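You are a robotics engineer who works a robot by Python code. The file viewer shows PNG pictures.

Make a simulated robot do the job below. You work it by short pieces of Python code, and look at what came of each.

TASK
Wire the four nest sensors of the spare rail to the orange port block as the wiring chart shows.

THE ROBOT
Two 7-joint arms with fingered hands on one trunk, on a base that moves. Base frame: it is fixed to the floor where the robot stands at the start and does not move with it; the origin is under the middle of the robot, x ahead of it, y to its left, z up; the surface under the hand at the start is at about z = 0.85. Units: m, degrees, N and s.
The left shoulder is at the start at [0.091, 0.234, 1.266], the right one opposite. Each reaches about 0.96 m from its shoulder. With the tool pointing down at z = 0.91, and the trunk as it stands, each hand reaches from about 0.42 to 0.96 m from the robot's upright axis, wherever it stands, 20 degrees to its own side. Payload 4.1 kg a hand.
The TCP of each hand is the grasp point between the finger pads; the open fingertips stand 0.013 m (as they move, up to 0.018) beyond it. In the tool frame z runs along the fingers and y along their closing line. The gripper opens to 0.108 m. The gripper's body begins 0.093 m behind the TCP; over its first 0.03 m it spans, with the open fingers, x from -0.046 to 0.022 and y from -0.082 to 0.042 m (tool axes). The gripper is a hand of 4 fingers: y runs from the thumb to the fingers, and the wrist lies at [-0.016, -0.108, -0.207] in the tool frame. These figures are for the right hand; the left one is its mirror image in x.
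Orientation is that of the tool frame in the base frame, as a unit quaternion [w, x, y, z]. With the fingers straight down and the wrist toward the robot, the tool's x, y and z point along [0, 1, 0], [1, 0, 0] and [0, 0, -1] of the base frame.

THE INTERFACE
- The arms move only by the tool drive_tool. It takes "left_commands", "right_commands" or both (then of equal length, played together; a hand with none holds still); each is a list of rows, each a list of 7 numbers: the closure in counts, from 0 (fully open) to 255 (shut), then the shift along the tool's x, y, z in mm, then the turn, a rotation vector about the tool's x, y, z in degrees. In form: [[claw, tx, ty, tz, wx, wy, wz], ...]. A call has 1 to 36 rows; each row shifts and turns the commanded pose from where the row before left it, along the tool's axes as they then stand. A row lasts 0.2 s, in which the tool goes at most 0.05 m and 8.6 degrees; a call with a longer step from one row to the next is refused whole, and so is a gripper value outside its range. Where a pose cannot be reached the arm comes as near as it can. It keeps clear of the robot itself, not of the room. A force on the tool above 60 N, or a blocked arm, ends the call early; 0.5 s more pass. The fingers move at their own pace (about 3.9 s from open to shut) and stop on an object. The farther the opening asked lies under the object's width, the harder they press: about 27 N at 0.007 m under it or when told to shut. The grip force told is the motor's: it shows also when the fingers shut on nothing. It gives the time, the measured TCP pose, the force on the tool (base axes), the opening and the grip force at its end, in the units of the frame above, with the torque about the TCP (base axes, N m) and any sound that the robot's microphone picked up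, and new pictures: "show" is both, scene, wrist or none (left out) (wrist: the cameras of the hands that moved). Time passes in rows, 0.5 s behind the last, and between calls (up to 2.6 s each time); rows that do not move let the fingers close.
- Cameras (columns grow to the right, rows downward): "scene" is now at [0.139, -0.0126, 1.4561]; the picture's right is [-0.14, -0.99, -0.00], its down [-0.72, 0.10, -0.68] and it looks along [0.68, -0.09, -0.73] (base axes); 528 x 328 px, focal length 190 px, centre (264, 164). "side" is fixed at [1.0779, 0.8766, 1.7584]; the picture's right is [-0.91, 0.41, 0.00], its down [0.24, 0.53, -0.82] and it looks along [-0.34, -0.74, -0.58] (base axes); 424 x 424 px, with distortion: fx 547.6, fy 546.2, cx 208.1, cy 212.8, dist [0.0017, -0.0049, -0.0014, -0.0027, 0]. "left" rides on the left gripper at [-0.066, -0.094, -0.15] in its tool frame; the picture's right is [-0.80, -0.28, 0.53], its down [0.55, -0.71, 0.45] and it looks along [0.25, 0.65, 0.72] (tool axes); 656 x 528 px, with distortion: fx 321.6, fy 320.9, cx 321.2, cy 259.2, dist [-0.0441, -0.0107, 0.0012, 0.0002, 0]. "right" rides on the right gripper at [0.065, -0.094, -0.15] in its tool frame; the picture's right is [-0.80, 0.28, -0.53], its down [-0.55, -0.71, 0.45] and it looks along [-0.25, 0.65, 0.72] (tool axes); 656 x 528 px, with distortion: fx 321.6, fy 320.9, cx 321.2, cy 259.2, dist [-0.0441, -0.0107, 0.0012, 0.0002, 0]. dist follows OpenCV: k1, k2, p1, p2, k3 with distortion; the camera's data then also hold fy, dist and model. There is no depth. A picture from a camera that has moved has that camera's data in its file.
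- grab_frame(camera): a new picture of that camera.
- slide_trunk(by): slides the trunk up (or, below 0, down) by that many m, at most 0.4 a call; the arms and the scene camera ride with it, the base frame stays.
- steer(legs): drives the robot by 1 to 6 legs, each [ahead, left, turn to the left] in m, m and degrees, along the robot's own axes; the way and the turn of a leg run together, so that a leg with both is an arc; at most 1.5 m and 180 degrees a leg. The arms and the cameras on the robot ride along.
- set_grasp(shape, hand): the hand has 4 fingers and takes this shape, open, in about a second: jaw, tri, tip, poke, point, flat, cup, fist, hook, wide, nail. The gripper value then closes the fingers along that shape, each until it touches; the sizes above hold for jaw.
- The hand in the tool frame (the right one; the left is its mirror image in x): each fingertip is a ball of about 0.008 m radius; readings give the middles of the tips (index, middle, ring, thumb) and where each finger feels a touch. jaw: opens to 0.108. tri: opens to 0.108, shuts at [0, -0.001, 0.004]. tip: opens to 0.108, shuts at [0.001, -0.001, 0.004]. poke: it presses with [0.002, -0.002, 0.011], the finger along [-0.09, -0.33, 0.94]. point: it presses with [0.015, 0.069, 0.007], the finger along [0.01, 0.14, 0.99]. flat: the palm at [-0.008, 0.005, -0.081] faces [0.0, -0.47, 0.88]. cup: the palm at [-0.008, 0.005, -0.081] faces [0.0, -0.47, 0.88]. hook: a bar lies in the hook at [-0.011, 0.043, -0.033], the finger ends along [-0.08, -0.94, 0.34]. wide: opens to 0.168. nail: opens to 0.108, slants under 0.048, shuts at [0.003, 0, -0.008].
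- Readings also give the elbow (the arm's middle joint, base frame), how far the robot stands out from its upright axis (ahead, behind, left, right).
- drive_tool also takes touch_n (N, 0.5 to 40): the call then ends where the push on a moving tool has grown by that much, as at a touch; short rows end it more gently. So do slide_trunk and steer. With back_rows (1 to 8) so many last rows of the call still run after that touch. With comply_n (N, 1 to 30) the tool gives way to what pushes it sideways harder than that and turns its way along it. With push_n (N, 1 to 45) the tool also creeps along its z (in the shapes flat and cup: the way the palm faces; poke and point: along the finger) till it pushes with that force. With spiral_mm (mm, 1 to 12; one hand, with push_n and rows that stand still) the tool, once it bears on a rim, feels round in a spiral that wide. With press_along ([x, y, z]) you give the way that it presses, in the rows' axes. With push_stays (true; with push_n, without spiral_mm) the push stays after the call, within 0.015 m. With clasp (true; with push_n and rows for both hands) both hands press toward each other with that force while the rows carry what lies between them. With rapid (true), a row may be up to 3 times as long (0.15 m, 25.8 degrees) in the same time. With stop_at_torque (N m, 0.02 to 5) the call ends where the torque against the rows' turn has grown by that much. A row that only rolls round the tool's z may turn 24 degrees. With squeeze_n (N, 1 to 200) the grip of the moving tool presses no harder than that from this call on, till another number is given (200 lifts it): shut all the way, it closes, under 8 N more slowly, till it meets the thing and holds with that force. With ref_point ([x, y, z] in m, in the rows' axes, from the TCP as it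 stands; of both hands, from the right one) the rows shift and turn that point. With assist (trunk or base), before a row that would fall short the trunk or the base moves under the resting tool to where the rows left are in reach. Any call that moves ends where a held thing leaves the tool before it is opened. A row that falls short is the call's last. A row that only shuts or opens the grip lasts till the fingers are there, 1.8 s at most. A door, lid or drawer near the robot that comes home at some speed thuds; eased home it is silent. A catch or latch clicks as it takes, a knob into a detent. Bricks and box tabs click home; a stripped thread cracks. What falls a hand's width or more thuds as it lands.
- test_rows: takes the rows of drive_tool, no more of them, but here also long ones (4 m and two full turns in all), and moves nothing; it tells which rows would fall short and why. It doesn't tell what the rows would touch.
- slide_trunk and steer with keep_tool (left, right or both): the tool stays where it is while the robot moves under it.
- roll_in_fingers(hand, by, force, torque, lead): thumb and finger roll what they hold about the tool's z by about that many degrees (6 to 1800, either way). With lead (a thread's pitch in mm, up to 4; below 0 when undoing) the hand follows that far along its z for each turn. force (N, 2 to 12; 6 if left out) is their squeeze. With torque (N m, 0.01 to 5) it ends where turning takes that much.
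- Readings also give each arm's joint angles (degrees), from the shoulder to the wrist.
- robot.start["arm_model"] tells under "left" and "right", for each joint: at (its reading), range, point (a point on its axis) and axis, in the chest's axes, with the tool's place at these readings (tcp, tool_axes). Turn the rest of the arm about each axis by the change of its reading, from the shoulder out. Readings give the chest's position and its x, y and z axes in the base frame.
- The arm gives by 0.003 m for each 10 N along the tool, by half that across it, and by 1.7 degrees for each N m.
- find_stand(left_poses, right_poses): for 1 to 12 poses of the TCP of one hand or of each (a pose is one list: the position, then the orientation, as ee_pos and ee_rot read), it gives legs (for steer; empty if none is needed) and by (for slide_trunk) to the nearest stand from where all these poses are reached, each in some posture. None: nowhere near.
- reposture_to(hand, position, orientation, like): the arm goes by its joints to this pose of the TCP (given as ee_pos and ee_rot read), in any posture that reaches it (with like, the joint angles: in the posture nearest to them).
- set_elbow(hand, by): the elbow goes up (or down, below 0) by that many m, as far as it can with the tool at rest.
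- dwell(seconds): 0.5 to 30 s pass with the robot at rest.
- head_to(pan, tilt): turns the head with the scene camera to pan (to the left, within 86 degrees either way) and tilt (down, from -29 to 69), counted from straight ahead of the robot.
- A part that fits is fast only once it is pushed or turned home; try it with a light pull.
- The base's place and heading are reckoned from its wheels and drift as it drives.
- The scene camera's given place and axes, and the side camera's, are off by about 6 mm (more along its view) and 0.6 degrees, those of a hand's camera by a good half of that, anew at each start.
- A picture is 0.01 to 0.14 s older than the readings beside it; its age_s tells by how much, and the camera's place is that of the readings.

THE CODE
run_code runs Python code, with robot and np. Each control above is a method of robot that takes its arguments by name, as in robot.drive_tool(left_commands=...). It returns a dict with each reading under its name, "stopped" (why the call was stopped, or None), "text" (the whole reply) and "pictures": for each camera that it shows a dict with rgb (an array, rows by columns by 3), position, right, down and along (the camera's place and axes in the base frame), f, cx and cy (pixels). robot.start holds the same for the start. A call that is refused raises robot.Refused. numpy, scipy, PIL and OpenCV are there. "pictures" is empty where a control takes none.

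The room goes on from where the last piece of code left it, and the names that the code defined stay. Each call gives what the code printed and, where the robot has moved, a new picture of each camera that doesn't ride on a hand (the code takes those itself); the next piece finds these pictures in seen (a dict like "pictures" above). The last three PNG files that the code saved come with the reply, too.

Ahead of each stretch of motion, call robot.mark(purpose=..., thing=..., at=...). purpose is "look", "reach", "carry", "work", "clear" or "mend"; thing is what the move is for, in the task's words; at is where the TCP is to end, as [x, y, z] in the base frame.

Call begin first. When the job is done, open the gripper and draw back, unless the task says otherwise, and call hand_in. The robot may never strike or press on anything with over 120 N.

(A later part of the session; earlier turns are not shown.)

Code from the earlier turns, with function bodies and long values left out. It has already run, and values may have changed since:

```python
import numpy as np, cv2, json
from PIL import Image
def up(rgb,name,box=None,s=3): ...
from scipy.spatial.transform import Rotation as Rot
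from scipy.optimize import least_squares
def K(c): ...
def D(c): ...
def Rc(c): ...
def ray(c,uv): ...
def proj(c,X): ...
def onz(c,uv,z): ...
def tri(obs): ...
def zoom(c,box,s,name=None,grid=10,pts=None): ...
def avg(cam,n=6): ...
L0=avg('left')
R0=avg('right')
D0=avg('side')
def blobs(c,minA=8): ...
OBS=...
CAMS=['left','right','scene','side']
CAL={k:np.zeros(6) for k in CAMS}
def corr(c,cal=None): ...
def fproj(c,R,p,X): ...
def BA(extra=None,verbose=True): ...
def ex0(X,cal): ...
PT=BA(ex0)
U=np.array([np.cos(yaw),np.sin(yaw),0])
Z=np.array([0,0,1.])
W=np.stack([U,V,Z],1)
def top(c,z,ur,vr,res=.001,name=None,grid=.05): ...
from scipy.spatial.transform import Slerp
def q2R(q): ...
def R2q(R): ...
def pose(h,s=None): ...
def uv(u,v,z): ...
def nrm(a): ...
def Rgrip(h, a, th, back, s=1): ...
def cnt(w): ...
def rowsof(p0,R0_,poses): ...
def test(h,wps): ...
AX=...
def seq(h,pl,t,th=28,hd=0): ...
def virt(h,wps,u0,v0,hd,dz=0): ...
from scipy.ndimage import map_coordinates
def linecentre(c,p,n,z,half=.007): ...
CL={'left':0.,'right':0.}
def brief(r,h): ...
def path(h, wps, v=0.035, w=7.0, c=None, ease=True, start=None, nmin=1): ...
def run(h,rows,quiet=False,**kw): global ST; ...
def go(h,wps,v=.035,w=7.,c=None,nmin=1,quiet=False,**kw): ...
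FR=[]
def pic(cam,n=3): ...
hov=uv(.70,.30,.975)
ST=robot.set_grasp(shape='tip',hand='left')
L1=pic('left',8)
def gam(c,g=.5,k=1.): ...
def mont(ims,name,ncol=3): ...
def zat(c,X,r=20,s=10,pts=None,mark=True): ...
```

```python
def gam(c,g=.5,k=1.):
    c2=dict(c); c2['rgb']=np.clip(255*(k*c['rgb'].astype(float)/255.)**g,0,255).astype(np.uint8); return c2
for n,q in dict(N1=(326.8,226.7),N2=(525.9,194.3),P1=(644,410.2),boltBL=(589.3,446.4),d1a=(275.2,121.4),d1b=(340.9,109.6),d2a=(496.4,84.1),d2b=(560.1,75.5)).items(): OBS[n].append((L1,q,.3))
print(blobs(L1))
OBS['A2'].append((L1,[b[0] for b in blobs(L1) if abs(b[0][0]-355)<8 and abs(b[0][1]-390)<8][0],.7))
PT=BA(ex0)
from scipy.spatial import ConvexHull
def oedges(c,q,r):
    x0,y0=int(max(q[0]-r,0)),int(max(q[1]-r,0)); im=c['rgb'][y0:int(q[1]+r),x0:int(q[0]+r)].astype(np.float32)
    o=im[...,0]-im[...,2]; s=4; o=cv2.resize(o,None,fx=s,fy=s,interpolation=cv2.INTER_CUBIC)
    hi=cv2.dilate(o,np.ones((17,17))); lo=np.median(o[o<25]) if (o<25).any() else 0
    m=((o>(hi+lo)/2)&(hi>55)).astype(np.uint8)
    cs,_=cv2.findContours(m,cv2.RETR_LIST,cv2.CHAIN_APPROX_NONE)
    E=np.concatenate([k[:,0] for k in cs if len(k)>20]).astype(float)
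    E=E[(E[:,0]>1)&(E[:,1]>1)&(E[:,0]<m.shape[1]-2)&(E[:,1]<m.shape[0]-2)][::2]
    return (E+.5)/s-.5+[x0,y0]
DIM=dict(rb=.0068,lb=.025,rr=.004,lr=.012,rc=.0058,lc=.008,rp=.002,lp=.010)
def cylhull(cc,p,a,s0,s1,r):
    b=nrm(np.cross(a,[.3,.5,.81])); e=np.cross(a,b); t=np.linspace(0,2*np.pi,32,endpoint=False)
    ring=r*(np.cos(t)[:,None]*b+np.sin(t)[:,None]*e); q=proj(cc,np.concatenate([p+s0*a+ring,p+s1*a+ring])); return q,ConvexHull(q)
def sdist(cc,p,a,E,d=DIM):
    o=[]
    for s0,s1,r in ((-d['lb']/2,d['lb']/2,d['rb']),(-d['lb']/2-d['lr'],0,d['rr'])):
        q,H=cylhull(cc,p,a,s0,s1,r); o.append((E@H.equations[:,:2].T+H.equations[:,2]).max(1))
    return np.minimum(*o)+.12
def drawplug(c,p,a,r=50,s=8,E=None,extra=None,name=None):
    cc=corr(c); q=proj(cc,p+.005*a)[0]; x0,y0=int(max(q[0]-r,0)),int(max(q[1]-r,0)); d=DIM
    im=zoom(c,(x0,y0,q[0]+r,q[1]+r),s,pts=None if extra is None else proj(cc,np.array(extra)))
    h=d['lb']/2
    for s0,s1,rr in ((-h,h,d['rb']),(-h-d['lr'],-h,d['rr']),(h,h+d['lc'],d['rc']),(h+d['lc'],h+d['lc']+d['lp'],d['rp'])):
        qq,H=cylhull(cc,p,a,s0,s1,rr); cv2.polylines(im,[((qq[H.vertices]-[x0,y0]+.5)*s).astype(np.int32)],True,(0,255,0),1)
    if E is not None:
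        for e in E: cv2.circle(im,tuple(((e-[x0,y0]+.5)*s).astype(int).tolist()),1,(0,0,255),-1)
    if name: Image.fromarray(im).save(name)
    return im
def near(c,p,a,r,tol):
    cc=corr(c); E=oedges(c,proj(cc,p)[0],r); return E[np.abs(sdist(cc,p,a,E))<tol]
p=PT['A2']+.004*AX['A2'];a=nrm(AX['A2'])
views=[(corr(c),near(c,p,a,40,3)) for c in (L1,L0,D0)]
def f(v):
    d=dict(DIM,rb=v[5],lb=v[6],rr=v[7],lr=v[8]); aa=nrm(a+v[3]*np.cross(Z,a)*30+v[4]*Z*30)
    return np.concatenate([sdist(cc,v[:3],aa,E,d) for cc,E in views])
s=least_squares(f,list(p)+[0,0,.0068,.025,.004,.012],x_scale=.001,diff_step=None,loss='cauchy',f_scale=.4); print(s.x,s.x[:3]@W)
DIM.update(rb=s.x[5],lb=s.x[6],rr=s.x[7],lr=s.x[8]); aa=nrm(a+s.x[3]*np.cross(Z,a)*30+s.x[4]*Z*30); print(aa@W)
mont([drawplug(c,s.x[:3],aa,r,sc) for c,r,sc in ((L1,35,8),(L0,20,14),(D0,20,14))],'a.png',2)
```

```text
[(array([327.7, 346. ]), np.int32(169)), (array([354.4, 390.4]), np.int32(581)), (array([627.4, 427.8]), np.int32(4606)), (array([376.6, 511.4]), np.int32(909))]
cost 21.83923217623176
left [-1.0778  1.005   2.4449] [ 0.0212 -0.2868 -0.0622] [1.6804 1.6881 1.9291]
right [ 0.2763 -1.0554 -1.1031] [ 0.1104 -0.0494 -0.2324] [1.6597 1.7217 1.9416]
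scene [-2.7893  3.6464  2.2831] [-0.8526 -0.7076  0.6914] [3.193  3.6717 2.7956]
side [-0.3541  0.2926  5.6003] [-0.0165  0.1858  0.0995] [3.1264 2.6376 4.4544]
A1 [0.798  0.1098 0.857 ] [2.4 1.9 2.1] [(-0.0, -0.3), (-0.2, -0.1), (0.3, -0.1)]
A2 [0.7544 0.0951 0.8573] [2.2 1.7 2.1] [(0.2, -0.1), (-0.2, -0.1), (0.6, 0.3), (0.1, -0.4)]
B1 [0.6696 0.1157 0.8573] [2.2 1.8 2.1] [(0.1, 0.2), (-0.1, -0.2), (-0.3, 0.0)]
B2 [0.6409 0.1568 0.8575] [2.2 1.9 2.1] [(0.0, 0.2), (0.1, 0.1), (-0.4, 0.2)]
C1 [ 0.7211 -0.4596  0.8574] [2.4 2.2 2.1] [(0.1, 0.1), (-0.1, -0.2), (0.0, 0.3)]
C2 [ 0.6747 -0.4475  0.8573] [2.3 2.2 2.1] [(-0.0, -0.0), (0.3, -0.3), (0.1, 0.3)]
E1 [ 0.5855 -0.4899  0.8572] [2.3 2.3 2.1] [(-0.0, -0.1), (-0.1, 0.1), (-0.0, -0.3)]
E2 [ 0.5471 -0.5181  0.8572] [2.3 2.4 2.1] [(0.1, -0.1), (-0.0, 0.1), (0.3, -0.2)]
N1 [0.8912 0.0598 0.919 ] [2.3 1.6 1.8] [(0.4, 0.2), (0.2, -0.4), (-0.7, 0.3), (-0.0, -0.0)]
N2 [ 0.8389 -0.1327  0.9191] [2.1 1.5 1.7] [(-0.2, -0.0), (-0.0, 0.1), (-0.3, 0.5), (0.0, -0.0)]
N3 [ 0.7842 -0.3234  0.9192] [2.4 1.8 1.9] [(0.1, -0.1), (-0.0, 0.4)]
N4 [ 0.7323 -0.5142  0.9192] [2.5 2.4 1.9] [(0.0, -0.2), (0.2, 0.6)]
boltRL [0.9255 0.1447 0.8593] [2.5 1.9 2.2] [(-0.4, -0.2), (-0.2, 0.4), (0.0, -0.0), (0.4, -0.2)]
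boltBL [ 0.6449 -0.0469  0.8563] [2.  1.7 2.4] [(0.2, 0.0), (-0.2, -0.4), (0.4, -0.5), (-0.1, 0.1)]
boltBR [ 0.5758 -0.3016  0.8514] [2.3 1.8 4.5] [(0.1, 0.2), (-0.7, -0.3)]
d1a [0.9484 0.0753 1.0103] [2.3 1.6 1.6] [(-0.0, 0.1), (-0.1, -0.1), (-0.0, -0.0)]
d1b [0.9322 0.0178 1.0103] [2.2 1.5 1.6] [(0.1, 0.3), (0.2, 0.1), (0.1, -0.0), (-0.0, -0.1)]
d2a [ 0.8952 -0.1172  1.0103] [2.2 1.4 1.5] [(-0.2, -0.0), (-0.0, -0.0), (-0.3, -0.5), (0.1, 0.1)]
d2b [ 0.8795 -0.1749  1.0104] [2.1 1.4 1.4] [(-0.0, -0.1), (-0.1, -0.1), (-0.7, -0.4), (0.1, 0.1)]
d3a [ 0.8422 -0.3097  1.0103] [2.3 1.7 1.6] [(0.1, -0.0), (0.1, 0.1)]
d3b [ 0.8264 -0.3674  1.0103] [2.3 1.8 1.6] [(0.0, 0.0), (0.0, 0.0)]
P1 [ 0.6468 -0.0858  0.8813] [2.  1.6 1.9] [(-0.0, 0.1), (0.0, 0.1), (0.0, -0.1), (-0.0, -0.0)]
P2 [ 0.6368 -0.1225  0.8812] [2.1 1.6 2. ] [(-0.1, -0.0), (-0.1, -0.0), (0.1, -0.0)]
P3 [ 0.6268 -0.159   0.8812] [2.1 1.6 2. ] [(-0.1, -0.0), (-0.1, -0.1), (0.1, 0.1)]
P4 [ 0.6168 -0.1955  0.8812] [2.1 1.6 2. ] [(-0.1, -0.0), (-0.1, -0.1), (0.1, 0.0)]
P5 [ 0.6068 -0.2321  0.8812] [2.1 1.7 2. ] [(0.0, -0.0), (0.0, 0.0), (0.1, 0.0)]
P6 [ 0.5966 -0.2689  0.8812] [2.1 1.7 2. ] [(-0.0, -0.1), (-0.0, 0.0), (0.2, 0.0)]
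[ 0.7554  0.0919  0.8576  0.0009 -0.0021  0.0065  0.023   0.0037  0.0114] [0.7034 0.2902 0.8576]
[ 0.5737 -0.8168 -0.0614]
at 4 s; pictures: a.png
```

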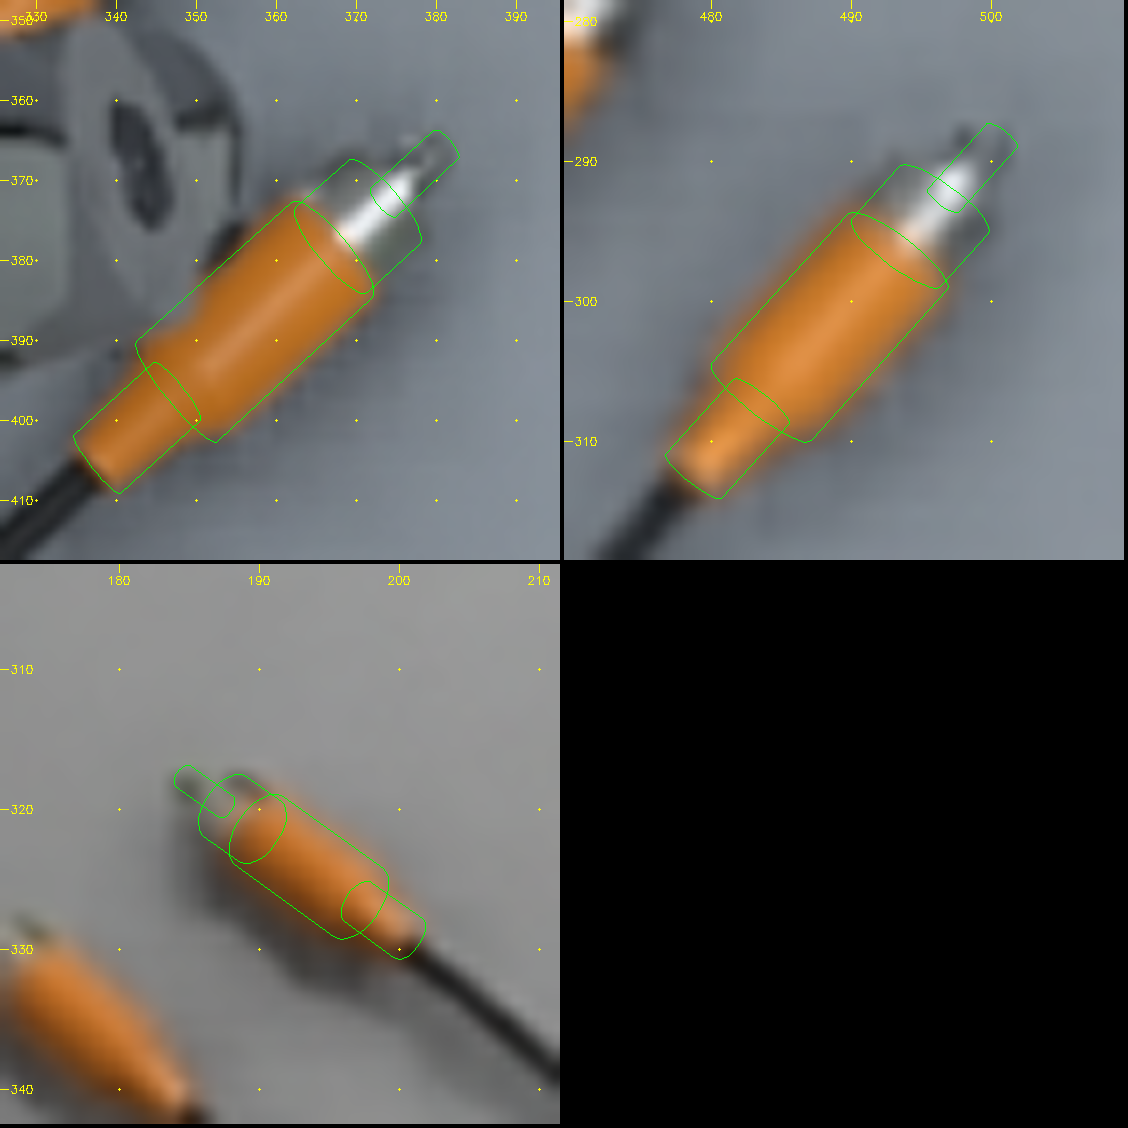

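```python
DIM.update(rb=.0067,lb=.0235,rr=.0038,lr=.0117,lc=.009,rc=.006)
def fit_table(cs,p,a,z=None,tols=(5,2.5,1.5),r=None):
    p=np.array(p,float);a=nrm(a)
    for tol in tols:
        views=[]
        for c in cs:
            rr=c['f']*.04/((p-c['position'])@c['along'])+5
            views.append((corr(c),near(c,p,a,rr,tol)))
        def f(v):
            aa=np.array([np.cos(v[3]*30),np.sin(v[3]*30),0])
            return np.concatenate([sdist(cc,v[:3],aa,E) for cc,E in views]+[np.full(30,0 if z is None else (v[2]-z)/.001)])
        s=least_squares(f,list(p)+[np.arctan2(a[1],a[0])/30],x_scale=.001,loss='soft_l1',f_scale=.4)
        p=s.x[:3]; a=np.array([np.cos(s.x[3]*30),np.sin(s.x[3]*30),0])
    return p,a
PL={}
for n in AX:
    cs=[L0 if n[0] in 'AB' else R0,D0]+([L1] if n in('A1','A2','B1') else [])
    PL[n]=fit_table(cs,PT[n]+.003*AX[n],AX[n],.857,tols=(2.5,1.5)); print(n,PL[n][0]@W,PL[n][1]@W)
PIN={'left':np.array([.0008,0,.0037]),'right':np.array([-.0008,0,.0037])}
TH=35
def grasp_pose(h,p,a,z,th=TH,off=0.):
    R=Rgrip(h,a,th,Z); q=np.array([p[0],p[1],z])+off*a; return q-R@PIN[h],R
g,Rg=grasp_pose('left',*PL['A1'],.8585)
robot.mark(purpose='reach',thing='plug of the first cable',at=g.tolist())
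r=go('left',[(g+.06*Z,Rg),(g+.016*Z,Rg,.02)],c=cnt(.030)); print((g+.016*Z)@W, np.degrees(Rot.from_matrix(pose('left')[1].T@Rg).as_rotvec()))
L2=pic('left'); zoom(L2,(0,0,656,528),2,'a.png',grid=50); drawplug(L2,*PL['A1'],60,8,name='b.png');
```

```text
A1 [0.7413 0.3163 0.857 ] [ 0.5383 -0.8427  0.    ]
A2 [0.7036 0.2902 0.857 ] [ 0.5616 -0.8274  0.    ]
B1 [0.6122 0.2869 0.8569] [-0.6374 -0.7705  0.    ]
B2 [0.5743 0.3201 0.857 ] [-0.6521 -0.7581  0.    ]
C1 [ 0.8178 -0.2536  0.857 ] [ 0.0084 -1.      0.    ]
C2 [ 0.77   -0.2547  0.857 ] [-0.0005 -1.      0.    ]
E1 [ 0.6978 -0.3181  0.857 ] [ 0.7868 -0.6172  0.    ]
E2 [ 0.6679 -0.3554  0.857 ] [ 0.7819 -0.6233  0.    ]
t 5.8 stop None uvz [0.7403 0.316  0.878 ] F [ 0.2194 -0.043   0.7   ] w 0.0298 g 0.0 
  tips [[-0.0001, 0.0226, 0.0047], [0.0086, -0.0046, -0.0512], [0.0265, -0.0083, -0.0598], [0.0013, -0.023, 0.0033]] q [43.7, 31.0, -48.4, 81.2, 26.0, -47.3, 85.0]
   left joints allow a turn about the tool's z of : [90.0, -100.0]
[0.7405 0.3176 0.878 ] [ 0.191  -0.2812 -0.0222]
at 6 s; pictures: scene, side, a.png, b.png
```

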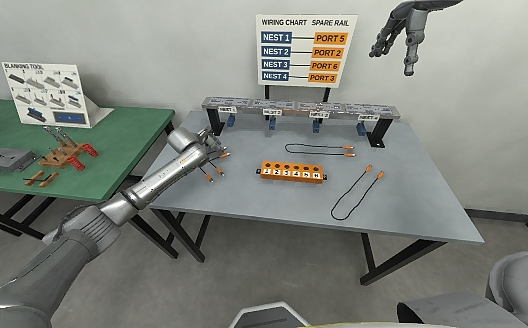

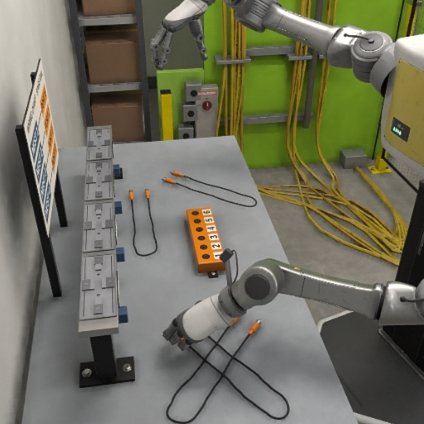

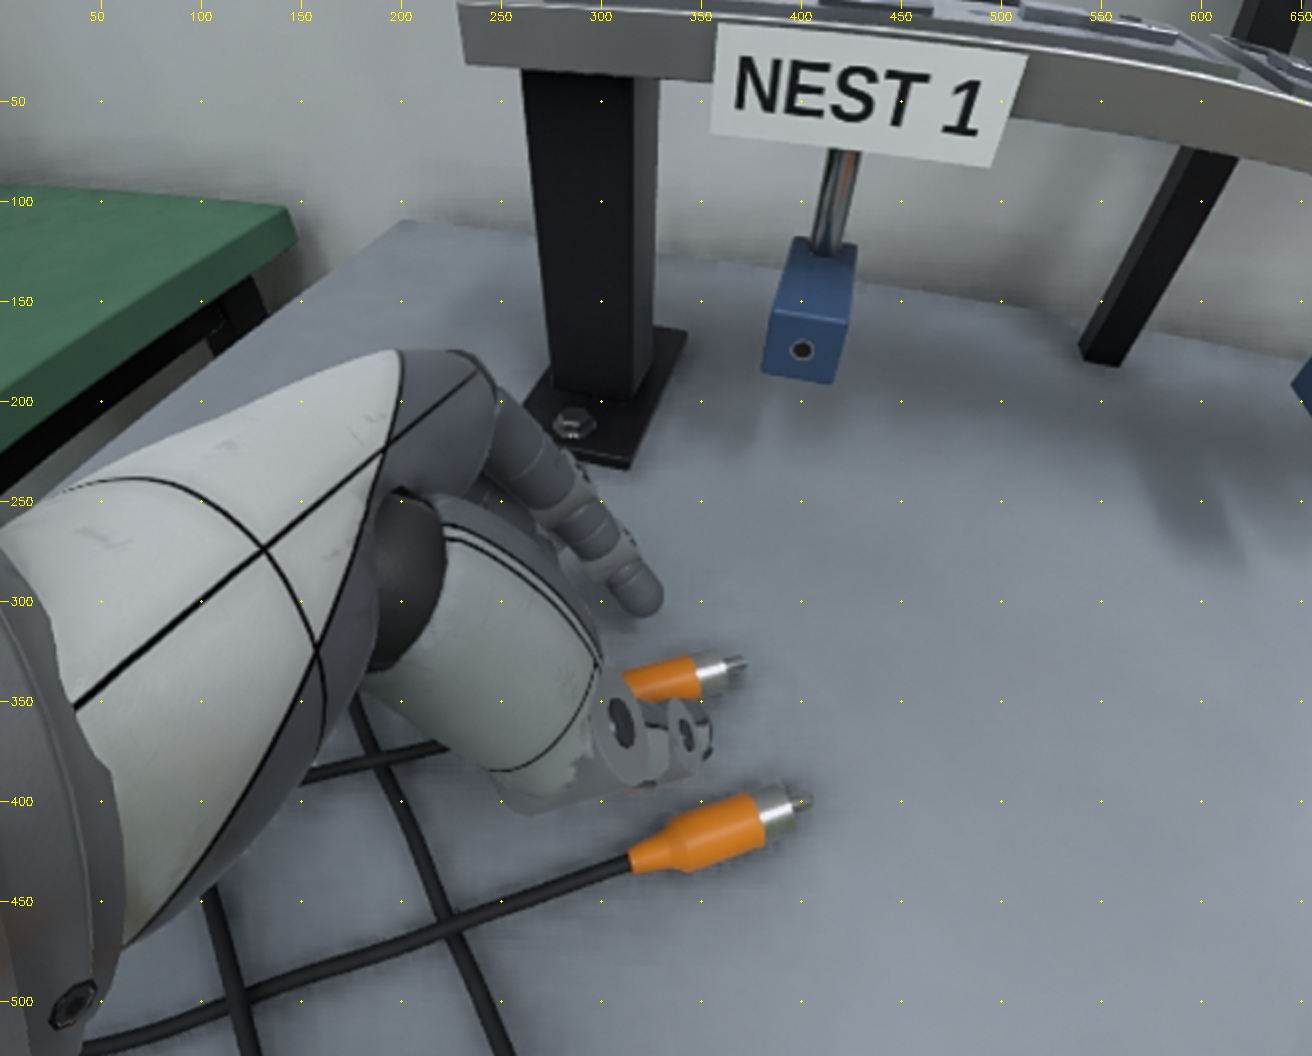

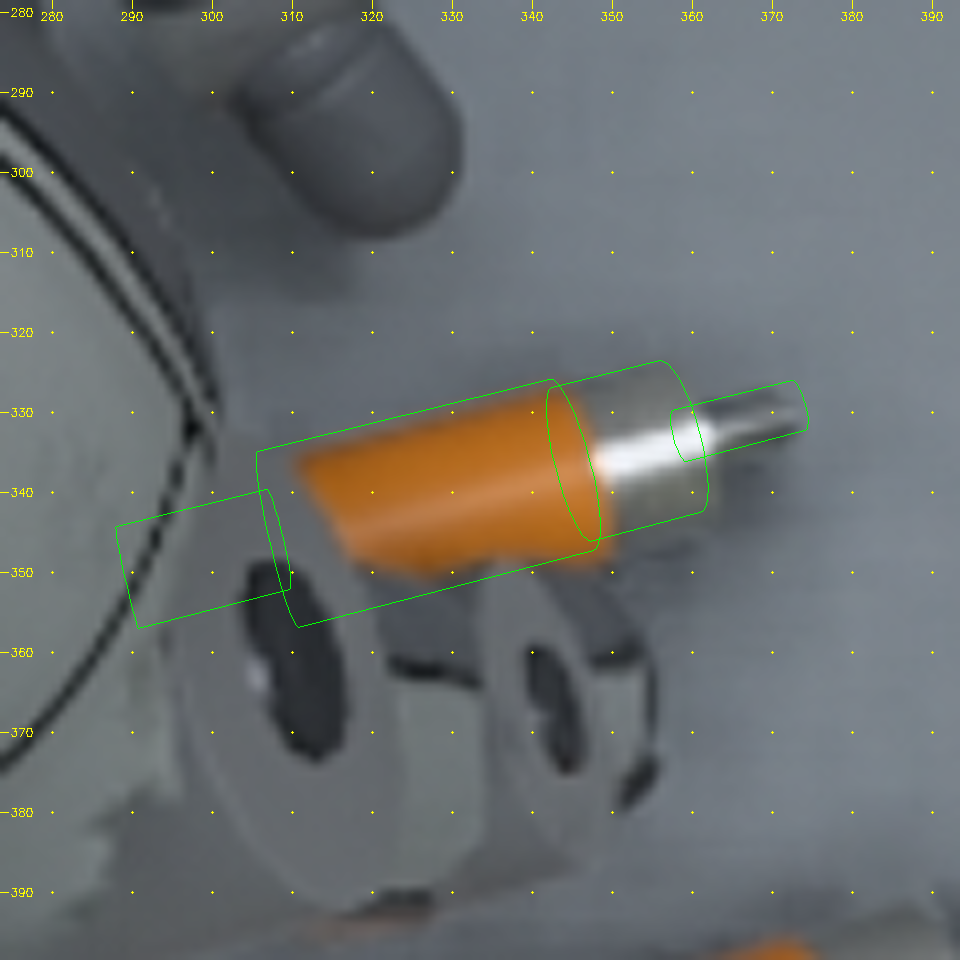

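```python
L2=pic('left',8)
mont([zat(gam(L2,.8),PT['N1'],28,10),zoom(gam(L2,.7,1.5),(90,350,250,528),3,grid=0)],'a.png'); drawplug(L2,*PL['A2'],60,10,name='b.png');
def darkc(c,X,r=None,rad=.0036):
    cc=corr(c); q=proj(cc,X)[0]; r=r or c['f']*rad/((X-cc['position'])@cc['along'])
    g=cv2.GaussianBlur(c['rgb'].astype(np.float32)@np.array([.3,.59,.11],np.float32),(0,0),.5); yy,xx=np.mgrid[:g.shape[0],:g.shape[1]]
    for i in range(8):
        m=np.hypot(xx-q[0],yy-q[1])<r+(1.5 if i<2 else 0); t=(g[m].min()+np.percentile(g[m],75))/2; w=np.clip(t-g,0,None)*m
        q=np.array([(w*xx).sum(),(w*yy).sum()])/w.sum()
    return q
print(darkc(L2,PT['N1']),darkc(L1,PT['N1']),darkc(L1,PT['N2']))
```

```text
[400.8351 174.6365] [326.6667 226.8011] [526.1814 194.4686]
at 6 s; pictures: a.png, b.png
```

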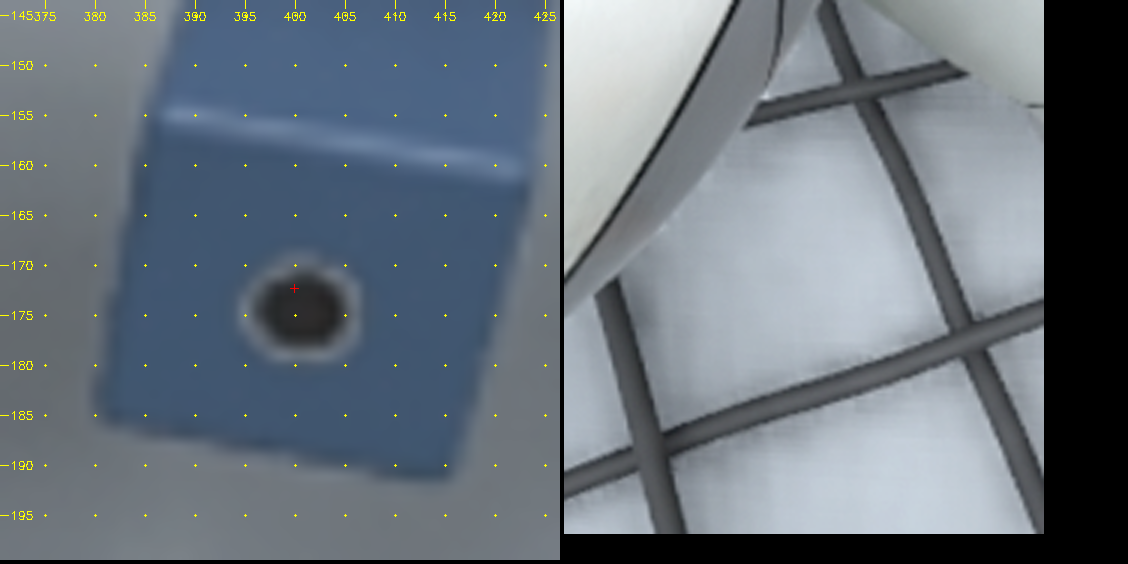

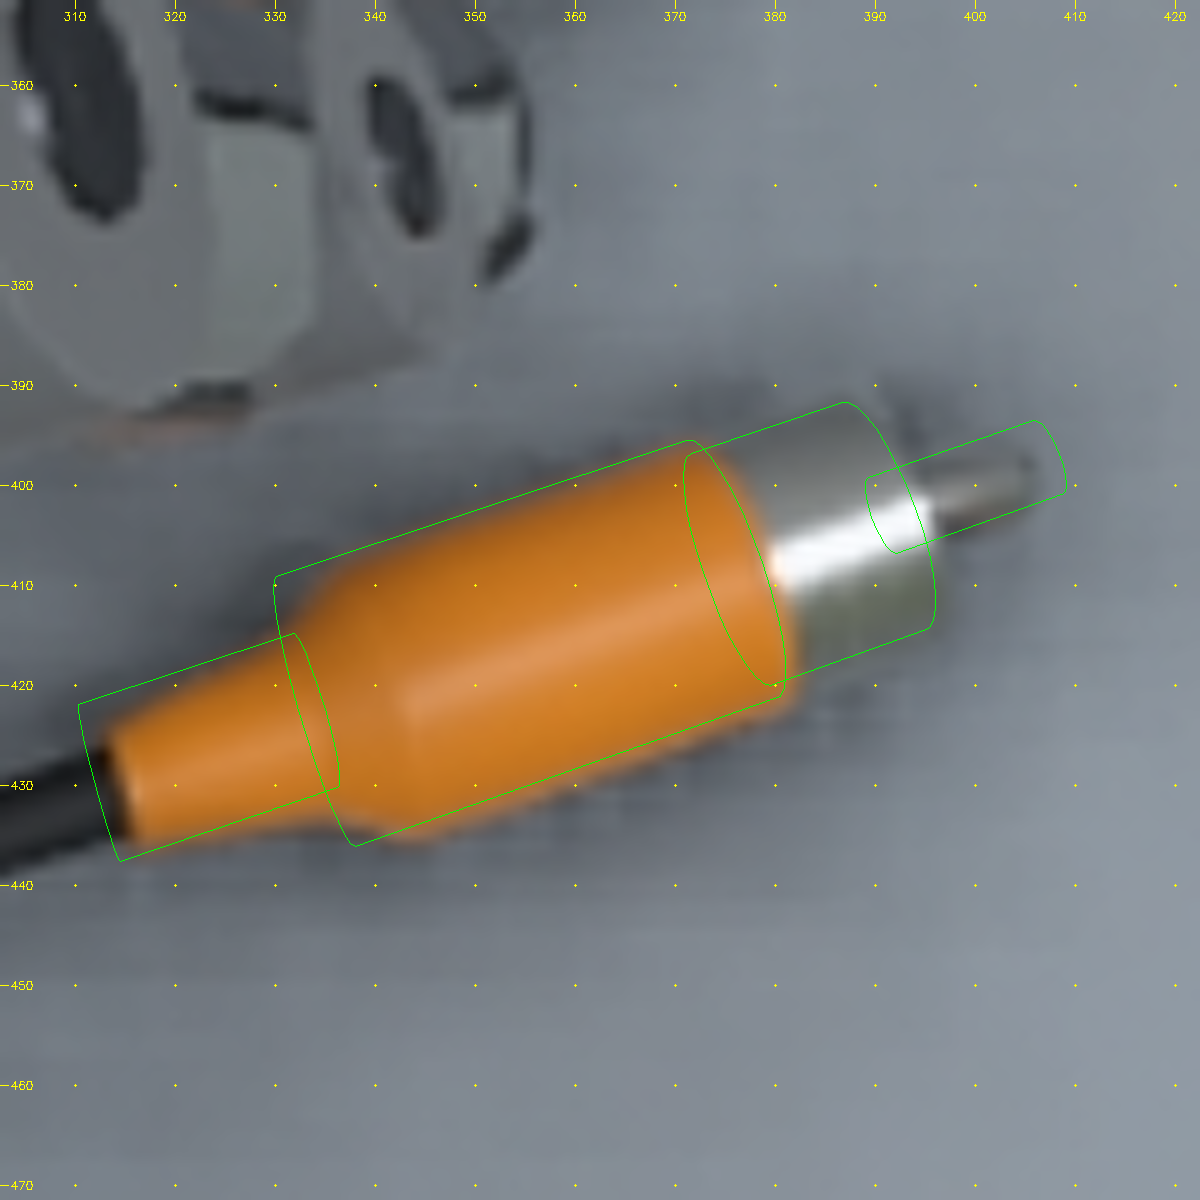

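```python
def corr(c,cal=None):
    e=CAL[c['cam']]+c.get('nu',np.zeros(6))
    R=Rc(c); c2=dict(c); c2['position']=np.array(c['position'])+R@e[:3]
    R=R@Rot.from_rotvec(e[3:]).as_matrix(); c2['right'],c2['down'],c2['along']=R.T; return c2
def vproj(c,R,p,X):
    Y=(X-p)@R; x,y=Y[:,0]/Y[:,2],Y[:,1]/Y[:,2]; k=D(c); r2=x*x+y*y; g=1+k[0]*r2+k[1]*r2*r2
    return np.stack([c['f']*(x*g+2*k[2]*x*y+k[3]*(r2+2*x*x))+c['cx'], c.get('fy',c['f'])*(y*g+k[2]*(r2+2*y*y)+2*k[3]*x*y)+c['cy']],1)
def proj(c,X): return vproj(c,Rc(c),np.array(c['position']),np.atleast_2d(X))
NUS=np.array([.0005]*3+[.0015]*3)
def BA(extra=None,show=()):
    names=list(OBS); X0=np.array([PT[n] if n in PT else tri([(corr(o[0]),o[1]) for o in OBS[n]])[0] for n in names])
    fr={}
    for i,n in enumerate(names):
        for o in OBS[n]: fr.setdefault(id(o[0]),[o[0],[],[],[]]); f=fr[id(o[0])]; f[1].append(i);f[2].append(o[1]);f[3].append(o[2] if len(o)>2 else .5)
    fr=[(f[0],Rc(f[0]),np.array(f[1]),np.array(f[2],float),np.array(f[3])[:,None]) for f in fr.values()]; nf=len(fr)
    def res(v):
        cal={k:v[6*i:6*i+6] for i,k in enumerate(CAMS)}; nu=v[24:24+6*nf].reshape(-1,6); X=v[24+6*nf:].reshape(-1,3); r=[]
        for (c,R,ix,q,s),n in zip(fr,nu):
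            e=cal[c['cam']]+n; r.append(((vproj(c,R@cv2.Rodrigues(e[3:])[0],c['position']+R@e[:3],X[ix])-q)/s).ravel()); r.append(n/NUS/c.get('nus',1))
        for k in CAMS:
            s=.55 if k in('left','right') else 1
            r.append(cal[k]/(s*np.array([.004,.004,.006,.007,.007,.007])))
        if extra: r.append(extra(dict(zip(names,X)),cal))
        return np.concatenate(r)
    s=least_squares(res,np.concatenate([CAL[k] for k in CAMS]+[f[0].get('nu',np.zeros(6)) for f in fr]+[X0.ravel()]),loss='soft_l1',f_scale=2,x_scale=.001)
    sd=np.sqrt(np.diag(np.linalg.inv(s.jac.T@s.jac)))
    for i,k in enumerate(CAMS): CAL[k]=s.x[6*i:6*i+6]
    for i,f in enumerate(fr): f[0]['nu']=s.x[24+6*i:30+6*i]
    o=24+6*nf; PT.update(zip(names,s.x[o:].reshape(-1,3)))
    print('cost',round(s.cost,1))
    for i,k in enumerate(CAMS[:2]): print(k,np.round(CAL[k][:3]*1e3,1),np.round(np.degrees(CAL[k][3:]),2),np.round(sd[6*i:6*i+3]*1e3,1))
    for i,n in enumerate(names):
        if n in show: print(n,PT[n]@W,np.round(sd[o+3*i:o+3+3*i]*1e3,1),[tuple(np.round(proj(corr(b[0]),PT[n])[0]-b[1],1).tolist()) for b in OBS[n]][-5:])
    return PT
def ex0(X,cal):
    r=[]
    for g,s in ((['A1','A2','B1','B2','C1','C2','E1','E2'],.0007),(['d1a','d1b','d2a','d2b','d3a','d3b'],.0002)):
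        z=np.array([X[n][2] for n in g]); r+=list((z-z.mean())/s)
    for g in (['P%d'%i for i in range(1,7)],['N1','N2','N3','N4']):
        A=np.array([X[n] for n in g]); r+=list((A[:,2]-A[:,2].mean())/.0002)+list(np.diff(A,2,axis=0).ravel()/.0002)
    return np.array(r)
OBS['N1'].append((L2,darkc(L2,PT['N1']),.25))
OBS['A2'].append((L2,[b[0] for b in blobs(L2) if abs(b[0][0]-352)<12 and abs(b[0][1]-418)<12][0],1.))
BA(ex0,('N1','N2','A1','A2','P5'))
print(L2['nu']*1e3,L1['nu']*1e3)
DIM=dict(rb=.007,lb=.020,lt=.003,r1=.0045,r2=.0033,lr=.0135,rc=.006,lc=.008,rp=.00175,lp=.009)
def frhull(cc,p,a,s0,s1,r0,r1):
    b=nrm(np.cross(a,[.3,.5,.81])); e=np.cross(a,b); t=np.linspace(0,2*np.pi,32,endpoint=False)
    ring=(np.cos(t)[:,None]*b+np.sin(t)[:,None]*e); q=proj(cc,np.concatenate([p+s0*a+r0*ring,p+s1*a+r1*ring])); return q,ConvexHull(q)
def parts(d):
    h=d['lb']/2
    return [(-h,h,d['rb'],d['rb']),(-h-d['lt'],-h,d['r1'],d['rb']),(-h-d['lr'],-h-d['lt'],d['r2'],d['r1']),(h,h+d['lc'],d['rc'],d['rc']),(h+d['lc'],h+d['lc']+d['lp'],d['rp'],d['rp'])]
def sdist(cc,p,a,E,d=None):
    d=d or DIM; P_=parts(d); q0,_=frhull(cc,p,a,*P_[0]); q1,_=frhull(cc,p,a,*P_[1]); H=ConvexHull(np.concatenate([q0,q1])); _,H2=frhull(cc,p,a,*P_[2])
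    return np.minimum(*[(E@h.equations[:,:2].T+h.equations[:,2]).max(1) for h in (H,H2)])+.12
def drawplug(c,p,a,r=50,s=8,E=None,extra=None,name=None):
    cc=corr(c); q=proj(cc,p+.008*a)[0]; x0,y0=int(max(q[0]-r,0)),int(max(q[1]-r,0))
    im=zoom(c,(x0,y0,q[0]+r,q[1]+r),s,pts=None if extra is None else proj(cc,np.array(extra)))
    for pp in parts(DIM):
        qq,H=frhull(cc,p,a,*pp); cv2.polylines(im,[((qq[H.vertices]-[x0,y0]+.5)*s).astype(np.int32)],True,(0,255,0),1)
    if E is not None:
        for e in E: cv2.circle(im,tuple(((e-[x0,y0]+.5)*s).astype(int).tolist()),1,(0,0,255),-1)
    if name: Image.fromarray(im).save(name)
    return im
p,a=PL['A2'];p=p+.002*a
views=[(corr(c),near(c,p,a,60,3)) for c in (L2,L1)]
ks=['rb','lb','lt','r1','r2','lr']
def f(v):
    d=dict(DIM,**dict(zip(ks,v[4:]))); aa=nrm(a+v[3]*np.cross(Z,a)*30)
    return np.concatenate([sdist(cc,v[:3],aa,E,d) for cc,E in views])
s=least_squares(f,list(p)+[0]+[DIM[k] for k in ks],x_scale=.001,loss='cauchy',f_scale=.4); print(s.x[4:]*1e3,s.x[:3]@W)
DIM.update(zip(ks,s.x[4:])); PL['A2']=(s.x[:3],nrm(a+s.x[3]*np.cross(Z,a)*30))
PL['A1']=fit_table([L2,L0],PL['A1'][0]+.002*PL['A1'][1],PL['A1'][1],s.x[2],tols=(3,1.5,1)); print(PL['A1'][0]@W,PL['A1'][1]@W)
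mont([drawplug(L2,*PL['A2'],60,6),drawplug(L2,*PL['A1'],60,6)],'a.png')
```

```text
cost 24.3
left [-0.7 -0.1  2.9] [-0.   -0.16  0.04] [1.5 1.4 2.1]
right [ 1.2 -0.4 -1.9] [ 0.04  0.05 -0.25] [1.7 1.7 2.1]
A1 [0.7406 0.3177 0.8558] [2.1 1.6 2.5] [(-0.0, -0.2), (-0.2, -0.1), (0.3, -0.1)]
A2 [0.7028 0.2921 0.8561] [1.9 1.5 2.5] [(-0.0, -0.2), (-0.2, -0.2), (0.4, 0.4), (0.2, -0.5), (-0.2, 0.6)]
N1 [0.8438 0.2941 0.9183] [2.2 1.4 2.1] [(0.5, 0.0), (0.3, -0.5), (-0.6, 0.3), (0.1, -0.0), (0.0, -0.1)]
N2 [0.8439 0.0948 0.9184] [2.1 1.4 2.1] [(-0.2, 0.3), (-0.5, 0.0), (-0.4, 0.6), (-0.0, 0.2)]
P5 [ 0.647  -0.0637  0.8799] [1.9 1.5 2.3] [(0.1, 0.1), (0.1, 0.0), (0.1, 0.0)]
[-0.0435 -0.1944 -0.2557  0.4558  0.0226 -0.1102] [ 0.1478  0.2674  0.4286 -0.4865  0.0082  0.9788]
[ 7.0811 21.7648  4.8094  4.5277  3.0186 14.7331] [0.7087 0.2878 0.8475]
[0.7478 0.3149 0.8476] [ 0.5629 -0.8265  0.    ]
at 6 s; pictures: a.png
```

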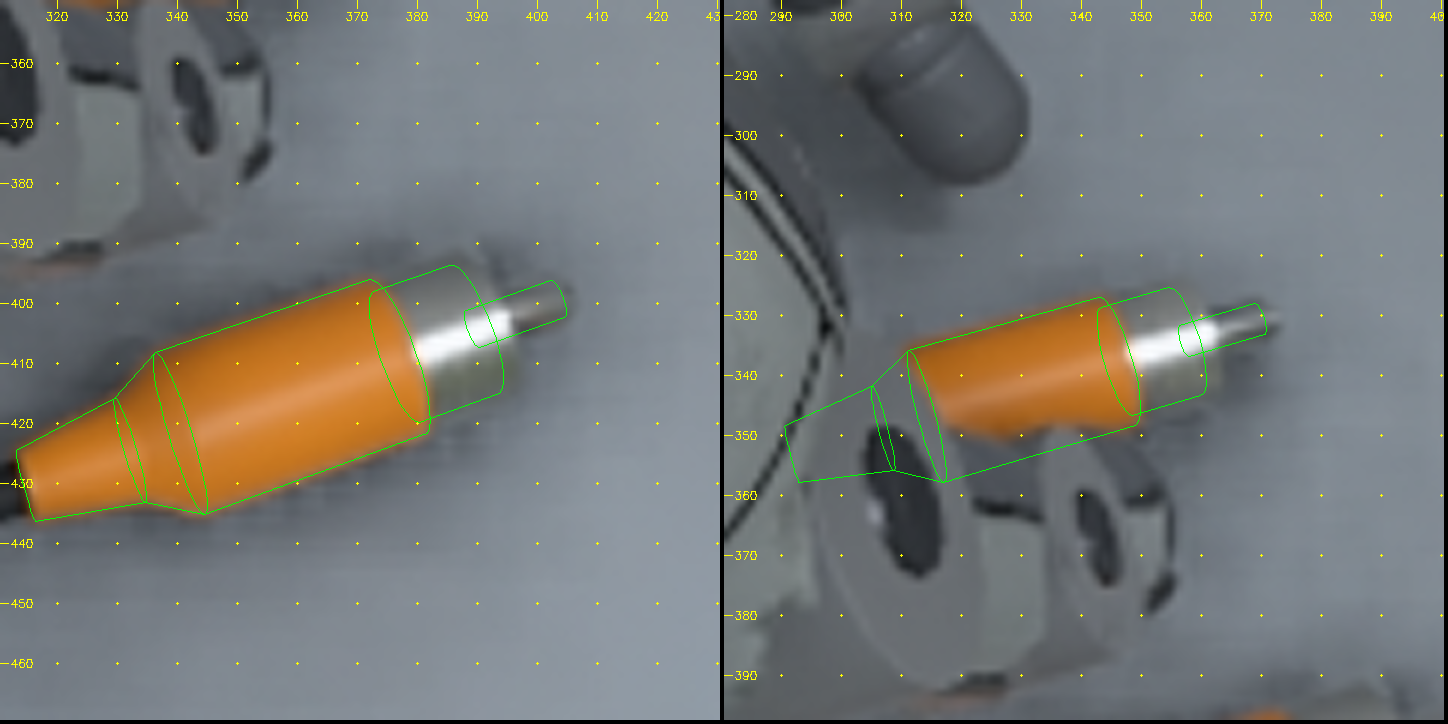

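```python
views=views[:1]
def f2(v): return np.concatenate([f(v),[(v[2]-.8562)*1e5]])
s=least_squares(f2,list(p[:2])+[.8562,0]+[DIM[k]*.95 for k in ks],x_scale=.001,loss='soft_l1',f_scale=.4); print(s.x[4:]*1e3,s.x[:3]@W)
DIM.update(zip(ks,s.x[4:])); DIM.update(lc=.0085,rc=.006,lp=.009); PL['A2']=(s.x[:3],nrm(a+s.x[3]*np.cross(Z,a)*30))
PL['A1']=fit_table([L2,L0],uv(.7423,.3146,.8562),PL['A1'][1],.8562,tols=(3,1.5,1)); print(PL['A1'][0]@W,PL['A1'][1]@W)
mont([drawplug(L2,*PL['A2'],60,6),drawplug(L2,*PL['A1'],60,6)],'a.png')
g,Rg=grasp_pose('left',*PL['A1'],.8555,off=-.002)
print(g@W)
r=go('left',[(g+.008*Z,Rg,.005),(g,Rg,.0012)],touch_n=2.)
def pinch(h,s=None):
    s=s or ST; p,R=pose(h,s); t=np.array(s[h+'_fingertips']); return p+R@t[0],p+R@t[3]
print([x@W for x in pinch('left')]); print(r['text'])
```

```text
[ 6.7731 20.8216  4.3941  4.3343  2.8699 13.9826] [0.7059 0.2881 0.8562]
[0.7432 0.314  0.8562] [ 0.5532 -0.833   0.    ]
[0.7413 0.3169 0.859 ]
t 7.6 stop stopped in row 6 (left hand): the force on the tool changed by as much as was asked; the commanded pose now lies on the row's line, as far along as the tool got uvz [0.7422 0.3173 0.864 ] F [ 0.2403 -0.8673  0.1   ] w 0.0303 g 0.1 
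  tips [[-0.0001, 0.0226, 0.0047], [0.0086, -0.0046, -0.0512], [0.0265, -0.0083, -0.0598], [0.0013, -0.023, 0.0033]] q [43.1, 29.7, -48.1, 79.1, 24.8, -46.3, 85.6]
   left_touch : [None, None, None, [0.008, -0.0243, 0.0121]]
   left joints allow a turn about the tool's z of : [90.0, -90.0]
   stopped in row 6 (left hand) : the force on the tool changed by as much as was asked; the commanded pose now lies on the row's line, as far along as the tool got
[array([0.7626, 0.3274, 0.8601]), array([0.7235, 0.3039, 0.8607])]
t: 7.6
left_ee_pos: [0.8, 0.1076, 0.864]
left_ee_rot: [0.241, 0.56, 0.772, -0.178]
left_force: [0.0, -0.9, 0.1]
left_wrist_torque: [-0.01, -0.02, -0.02]
left_width: 0.0303
left_grip_force: 0.1
left_shape: tip
left_fingertips: [[-0.0001, 0.0226, 0.0047], [0.0086, -0.0046, -0.0512], [0.0265, -0.0083, -0.0598], [0.0013, -0.023, 0.0033]]
left_touch: [-, -, -, [0.008, -0.0243, 0.0121]]
left_joint angles: [43.1, 29.7, -48.1, 79.1, 24.8, -46.3, 85.6]
left_elbow: [0.3598, 0.3728, 1.0227]
right_ee_pos: [0.579, -0.371, 1.2774]
right_ee_rot: [-0.002, 0.707, 0.707, 0.0]
right_force: [-1.0, -0.4, -0.7]
right_wrist_torque: [0.0, 0.02, -0.03]
right_width: 0.108
right_grip_force: 0.1
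right_shape: jaw
right_fingertips: [[0.0093, 0.0615, 0.0045], [-0.0104, 0.0628, 0.0049], [-0.0285, 0.0623, 0.0], [-0.0071, -0.061, 0.0022]]
right_joint angles: [64.2, 82.9, -24.1, 98.7, -98.0, 92.5, -150.5]
right_elbow: [0.2532, -0.5777, 1.3151]
left joints allow a turn about the tool's z of: [90.0, -90.0]
trunk travel left (down, up): [-0.756, 0.184]
robot x, y, heading: [-0.0009, -0.0024, -0.2]
stands out: [0.846, 0.289, 0.456, 0.654]
chest position: [0.0042, -0.0019, 1.2493]
chest axes: [[1.0, 0.0, -0.0042], [0.0, 1.0, 0.0011], [0.0042, -0.0011, 1.0]]
head pan, tilt: [-7.9, 46.6]
stopped in row 6 (left hand): the force on the tool changed by as much as was asked; the commanded pose now lies on the row's line, as far along as the tool got
at 8 s; pictures: scene, side, a.png
```

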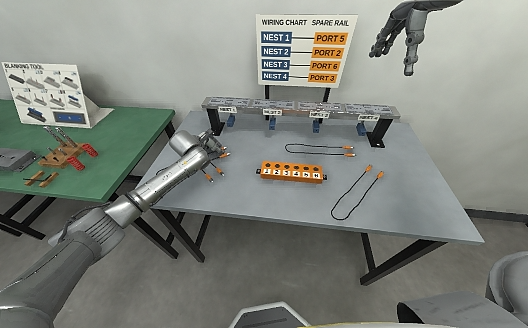

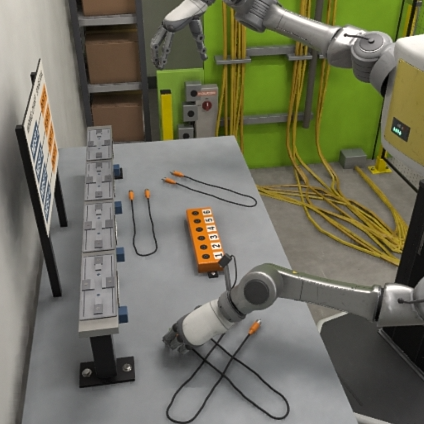

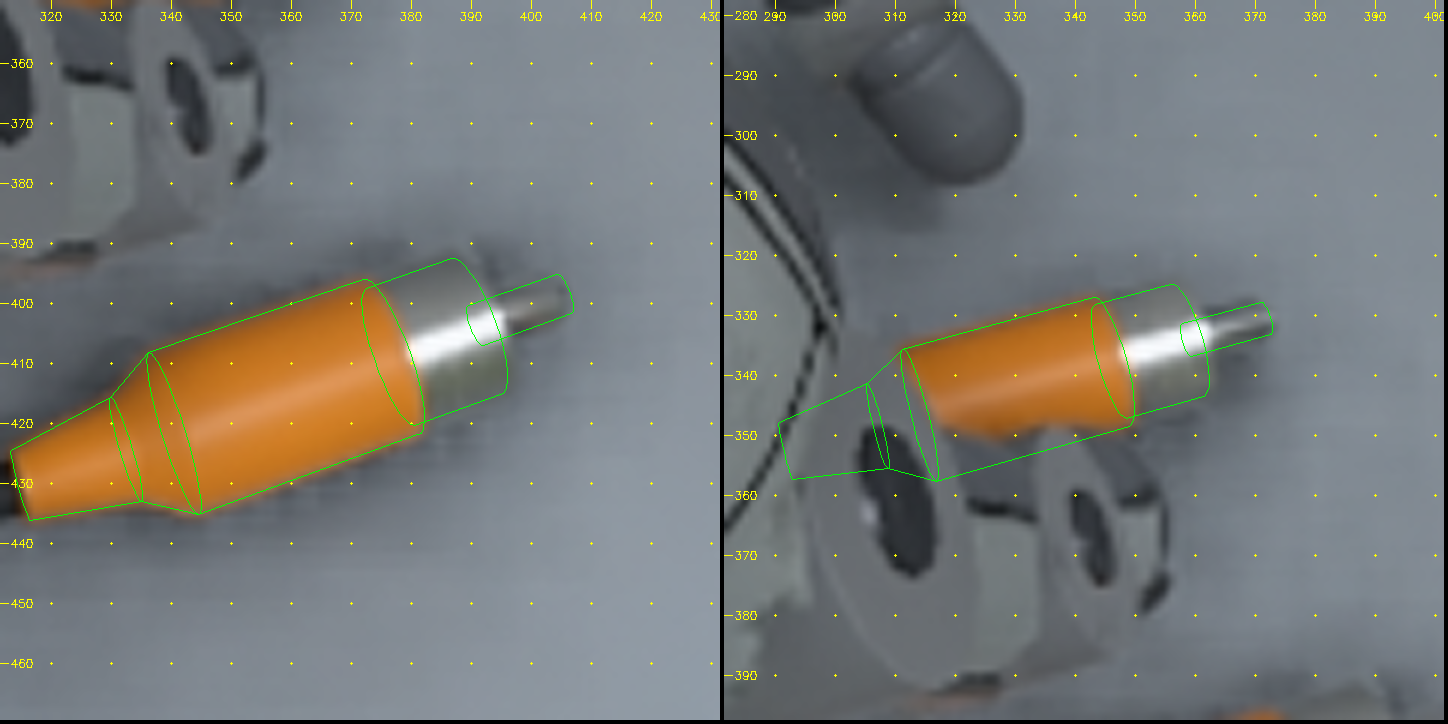

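```python
r=run('left',[[255,0,0,0,0,0,0]]*2)
print([x@W for x in pinch('left')])
L3=pic('left',5); drawplug(L3,*PL['A1'],60,8,name='a.png');
```

```text
t 9.6 stop None uvz [0.7417 0.3166 0.8688] F [0.3913 0.8348 7.4   ] w 0.0052 g 26.5 
  tips [[-0.0025, 0.0053, 0.0029], [0.0094, -0.0039, -0.0595], [0.0272, -0.0073, -0.0679], [-0.0028, -0.0072, 0.001]] q [43.1, 29.8, -48.0, 79.3, 24.7, -46.3, 85.6]
   left_mean force : [0.18, -0.02, 2.37]
   left_touch : [[0.0024, 0.0051, 0.0085], None, None, [0.0031, -0.0061, 0.0081]]
   right_mean force : [-0.13, -0.08, -0.13]
   left joints allow a turn about the tool's z of : [90.0, -90.0]
[array([0.7482, 0.3164, 0.8679]), array([0.7373, 0.3102, 0.8696])]
at 10 s; pictures: scene, side, a.png
```

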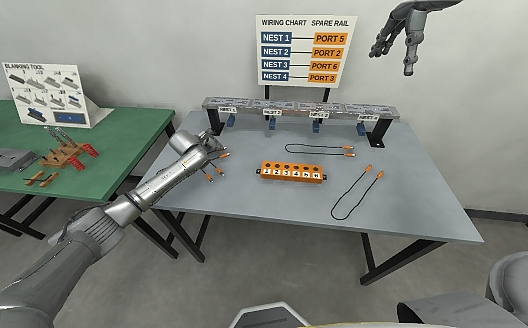

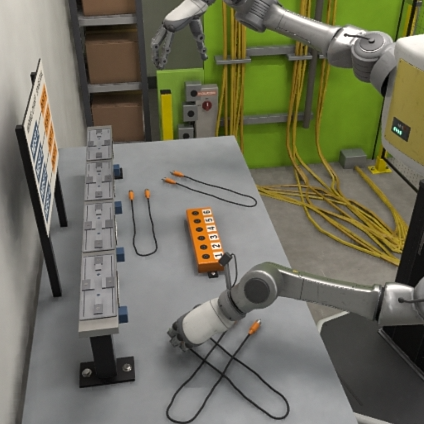

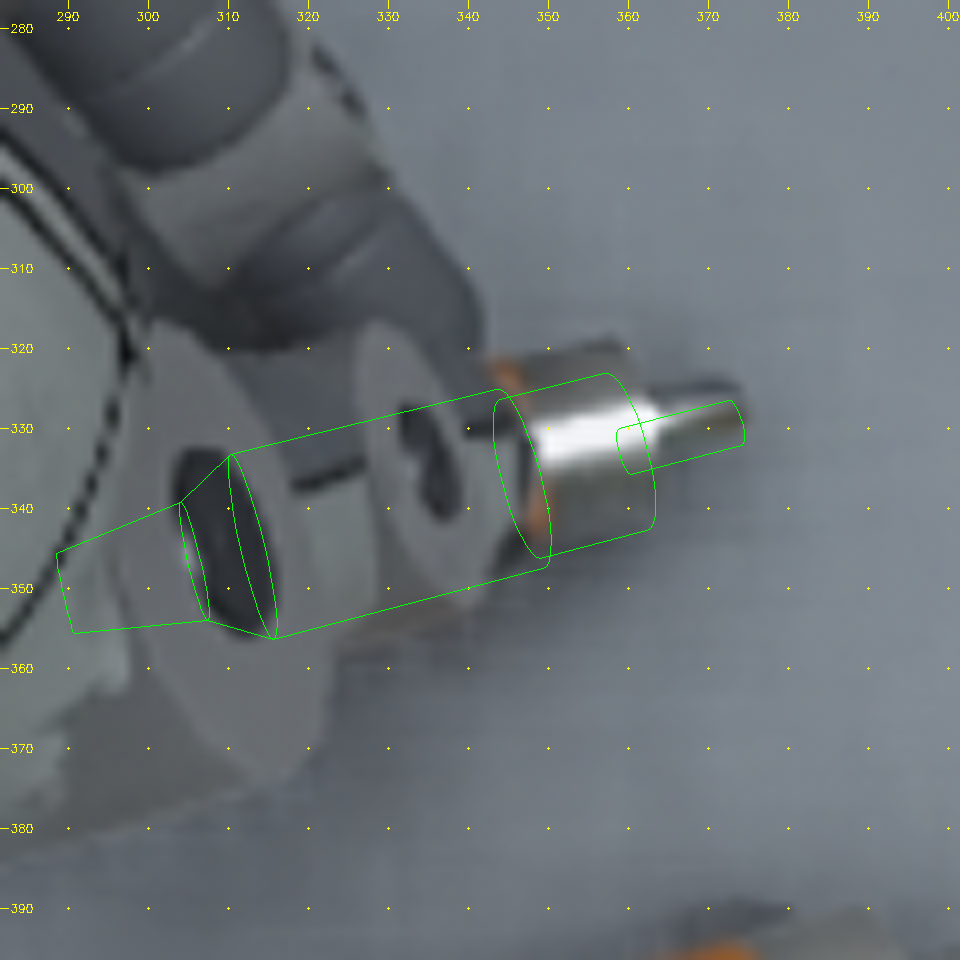

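```python
D1=pic('side',6)
mont([zoom(gam(R0,.7),(255,380,355,480),6,grid=0),zoom(gam(R0,.7),(310,195,410,295),6,grid=0),zoom(gam(L0,.7),(295,380,395,480),6,grid=0),zoom(gam(D1,.8),(150,305,210,365),10,grid=0)],'a.png',2)
zoom(gam(D0,.8),(135,0,225,85),10,'b.png',grid=0)
for th in (0,10,20,25,30):
    Rt=Rgrip('left',U,th,Z); e=PT['N1']-.012*U-Rt@np.array([-.003,0,-.008])
    print(th,test('left',[(e-.05*U,Rt),(e,Rt)])['text'].split('\n')[0])
```

```text
0 left hand would fall short: row 1, 2 (row 1: the arm is stretched; short by 0.007 m and 8.0 degrees; no clear posture reaches the last pose from here; it does with the base 0.2 m ahead and 0.0 to the left; with assist the robot looks for a place from which the rows are in reach)
10 left hand would fall short: row 2 (row 2: the arm is stretched; short by 0.048 m and 0.0 degrees; no clear posture reaches the last pose from here; it does with the base 0.1 m ahead and 0.0 to the left and the trunk moved by -0.15; with assist the robot looks for a place from which the rows are in reach)
20 left hand would fall short: row 2 (row 2: the arm is stretched; short by 0.017 m and 0.0 degrees; the last pose is in reach with the trunk moved by -0.1 m; with assist the robot looks for a place from which the rows are in reach)
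25 every row is in reach
30 every row is in reach
at 10 s; pictures: scene, side, a.png, b.png
```

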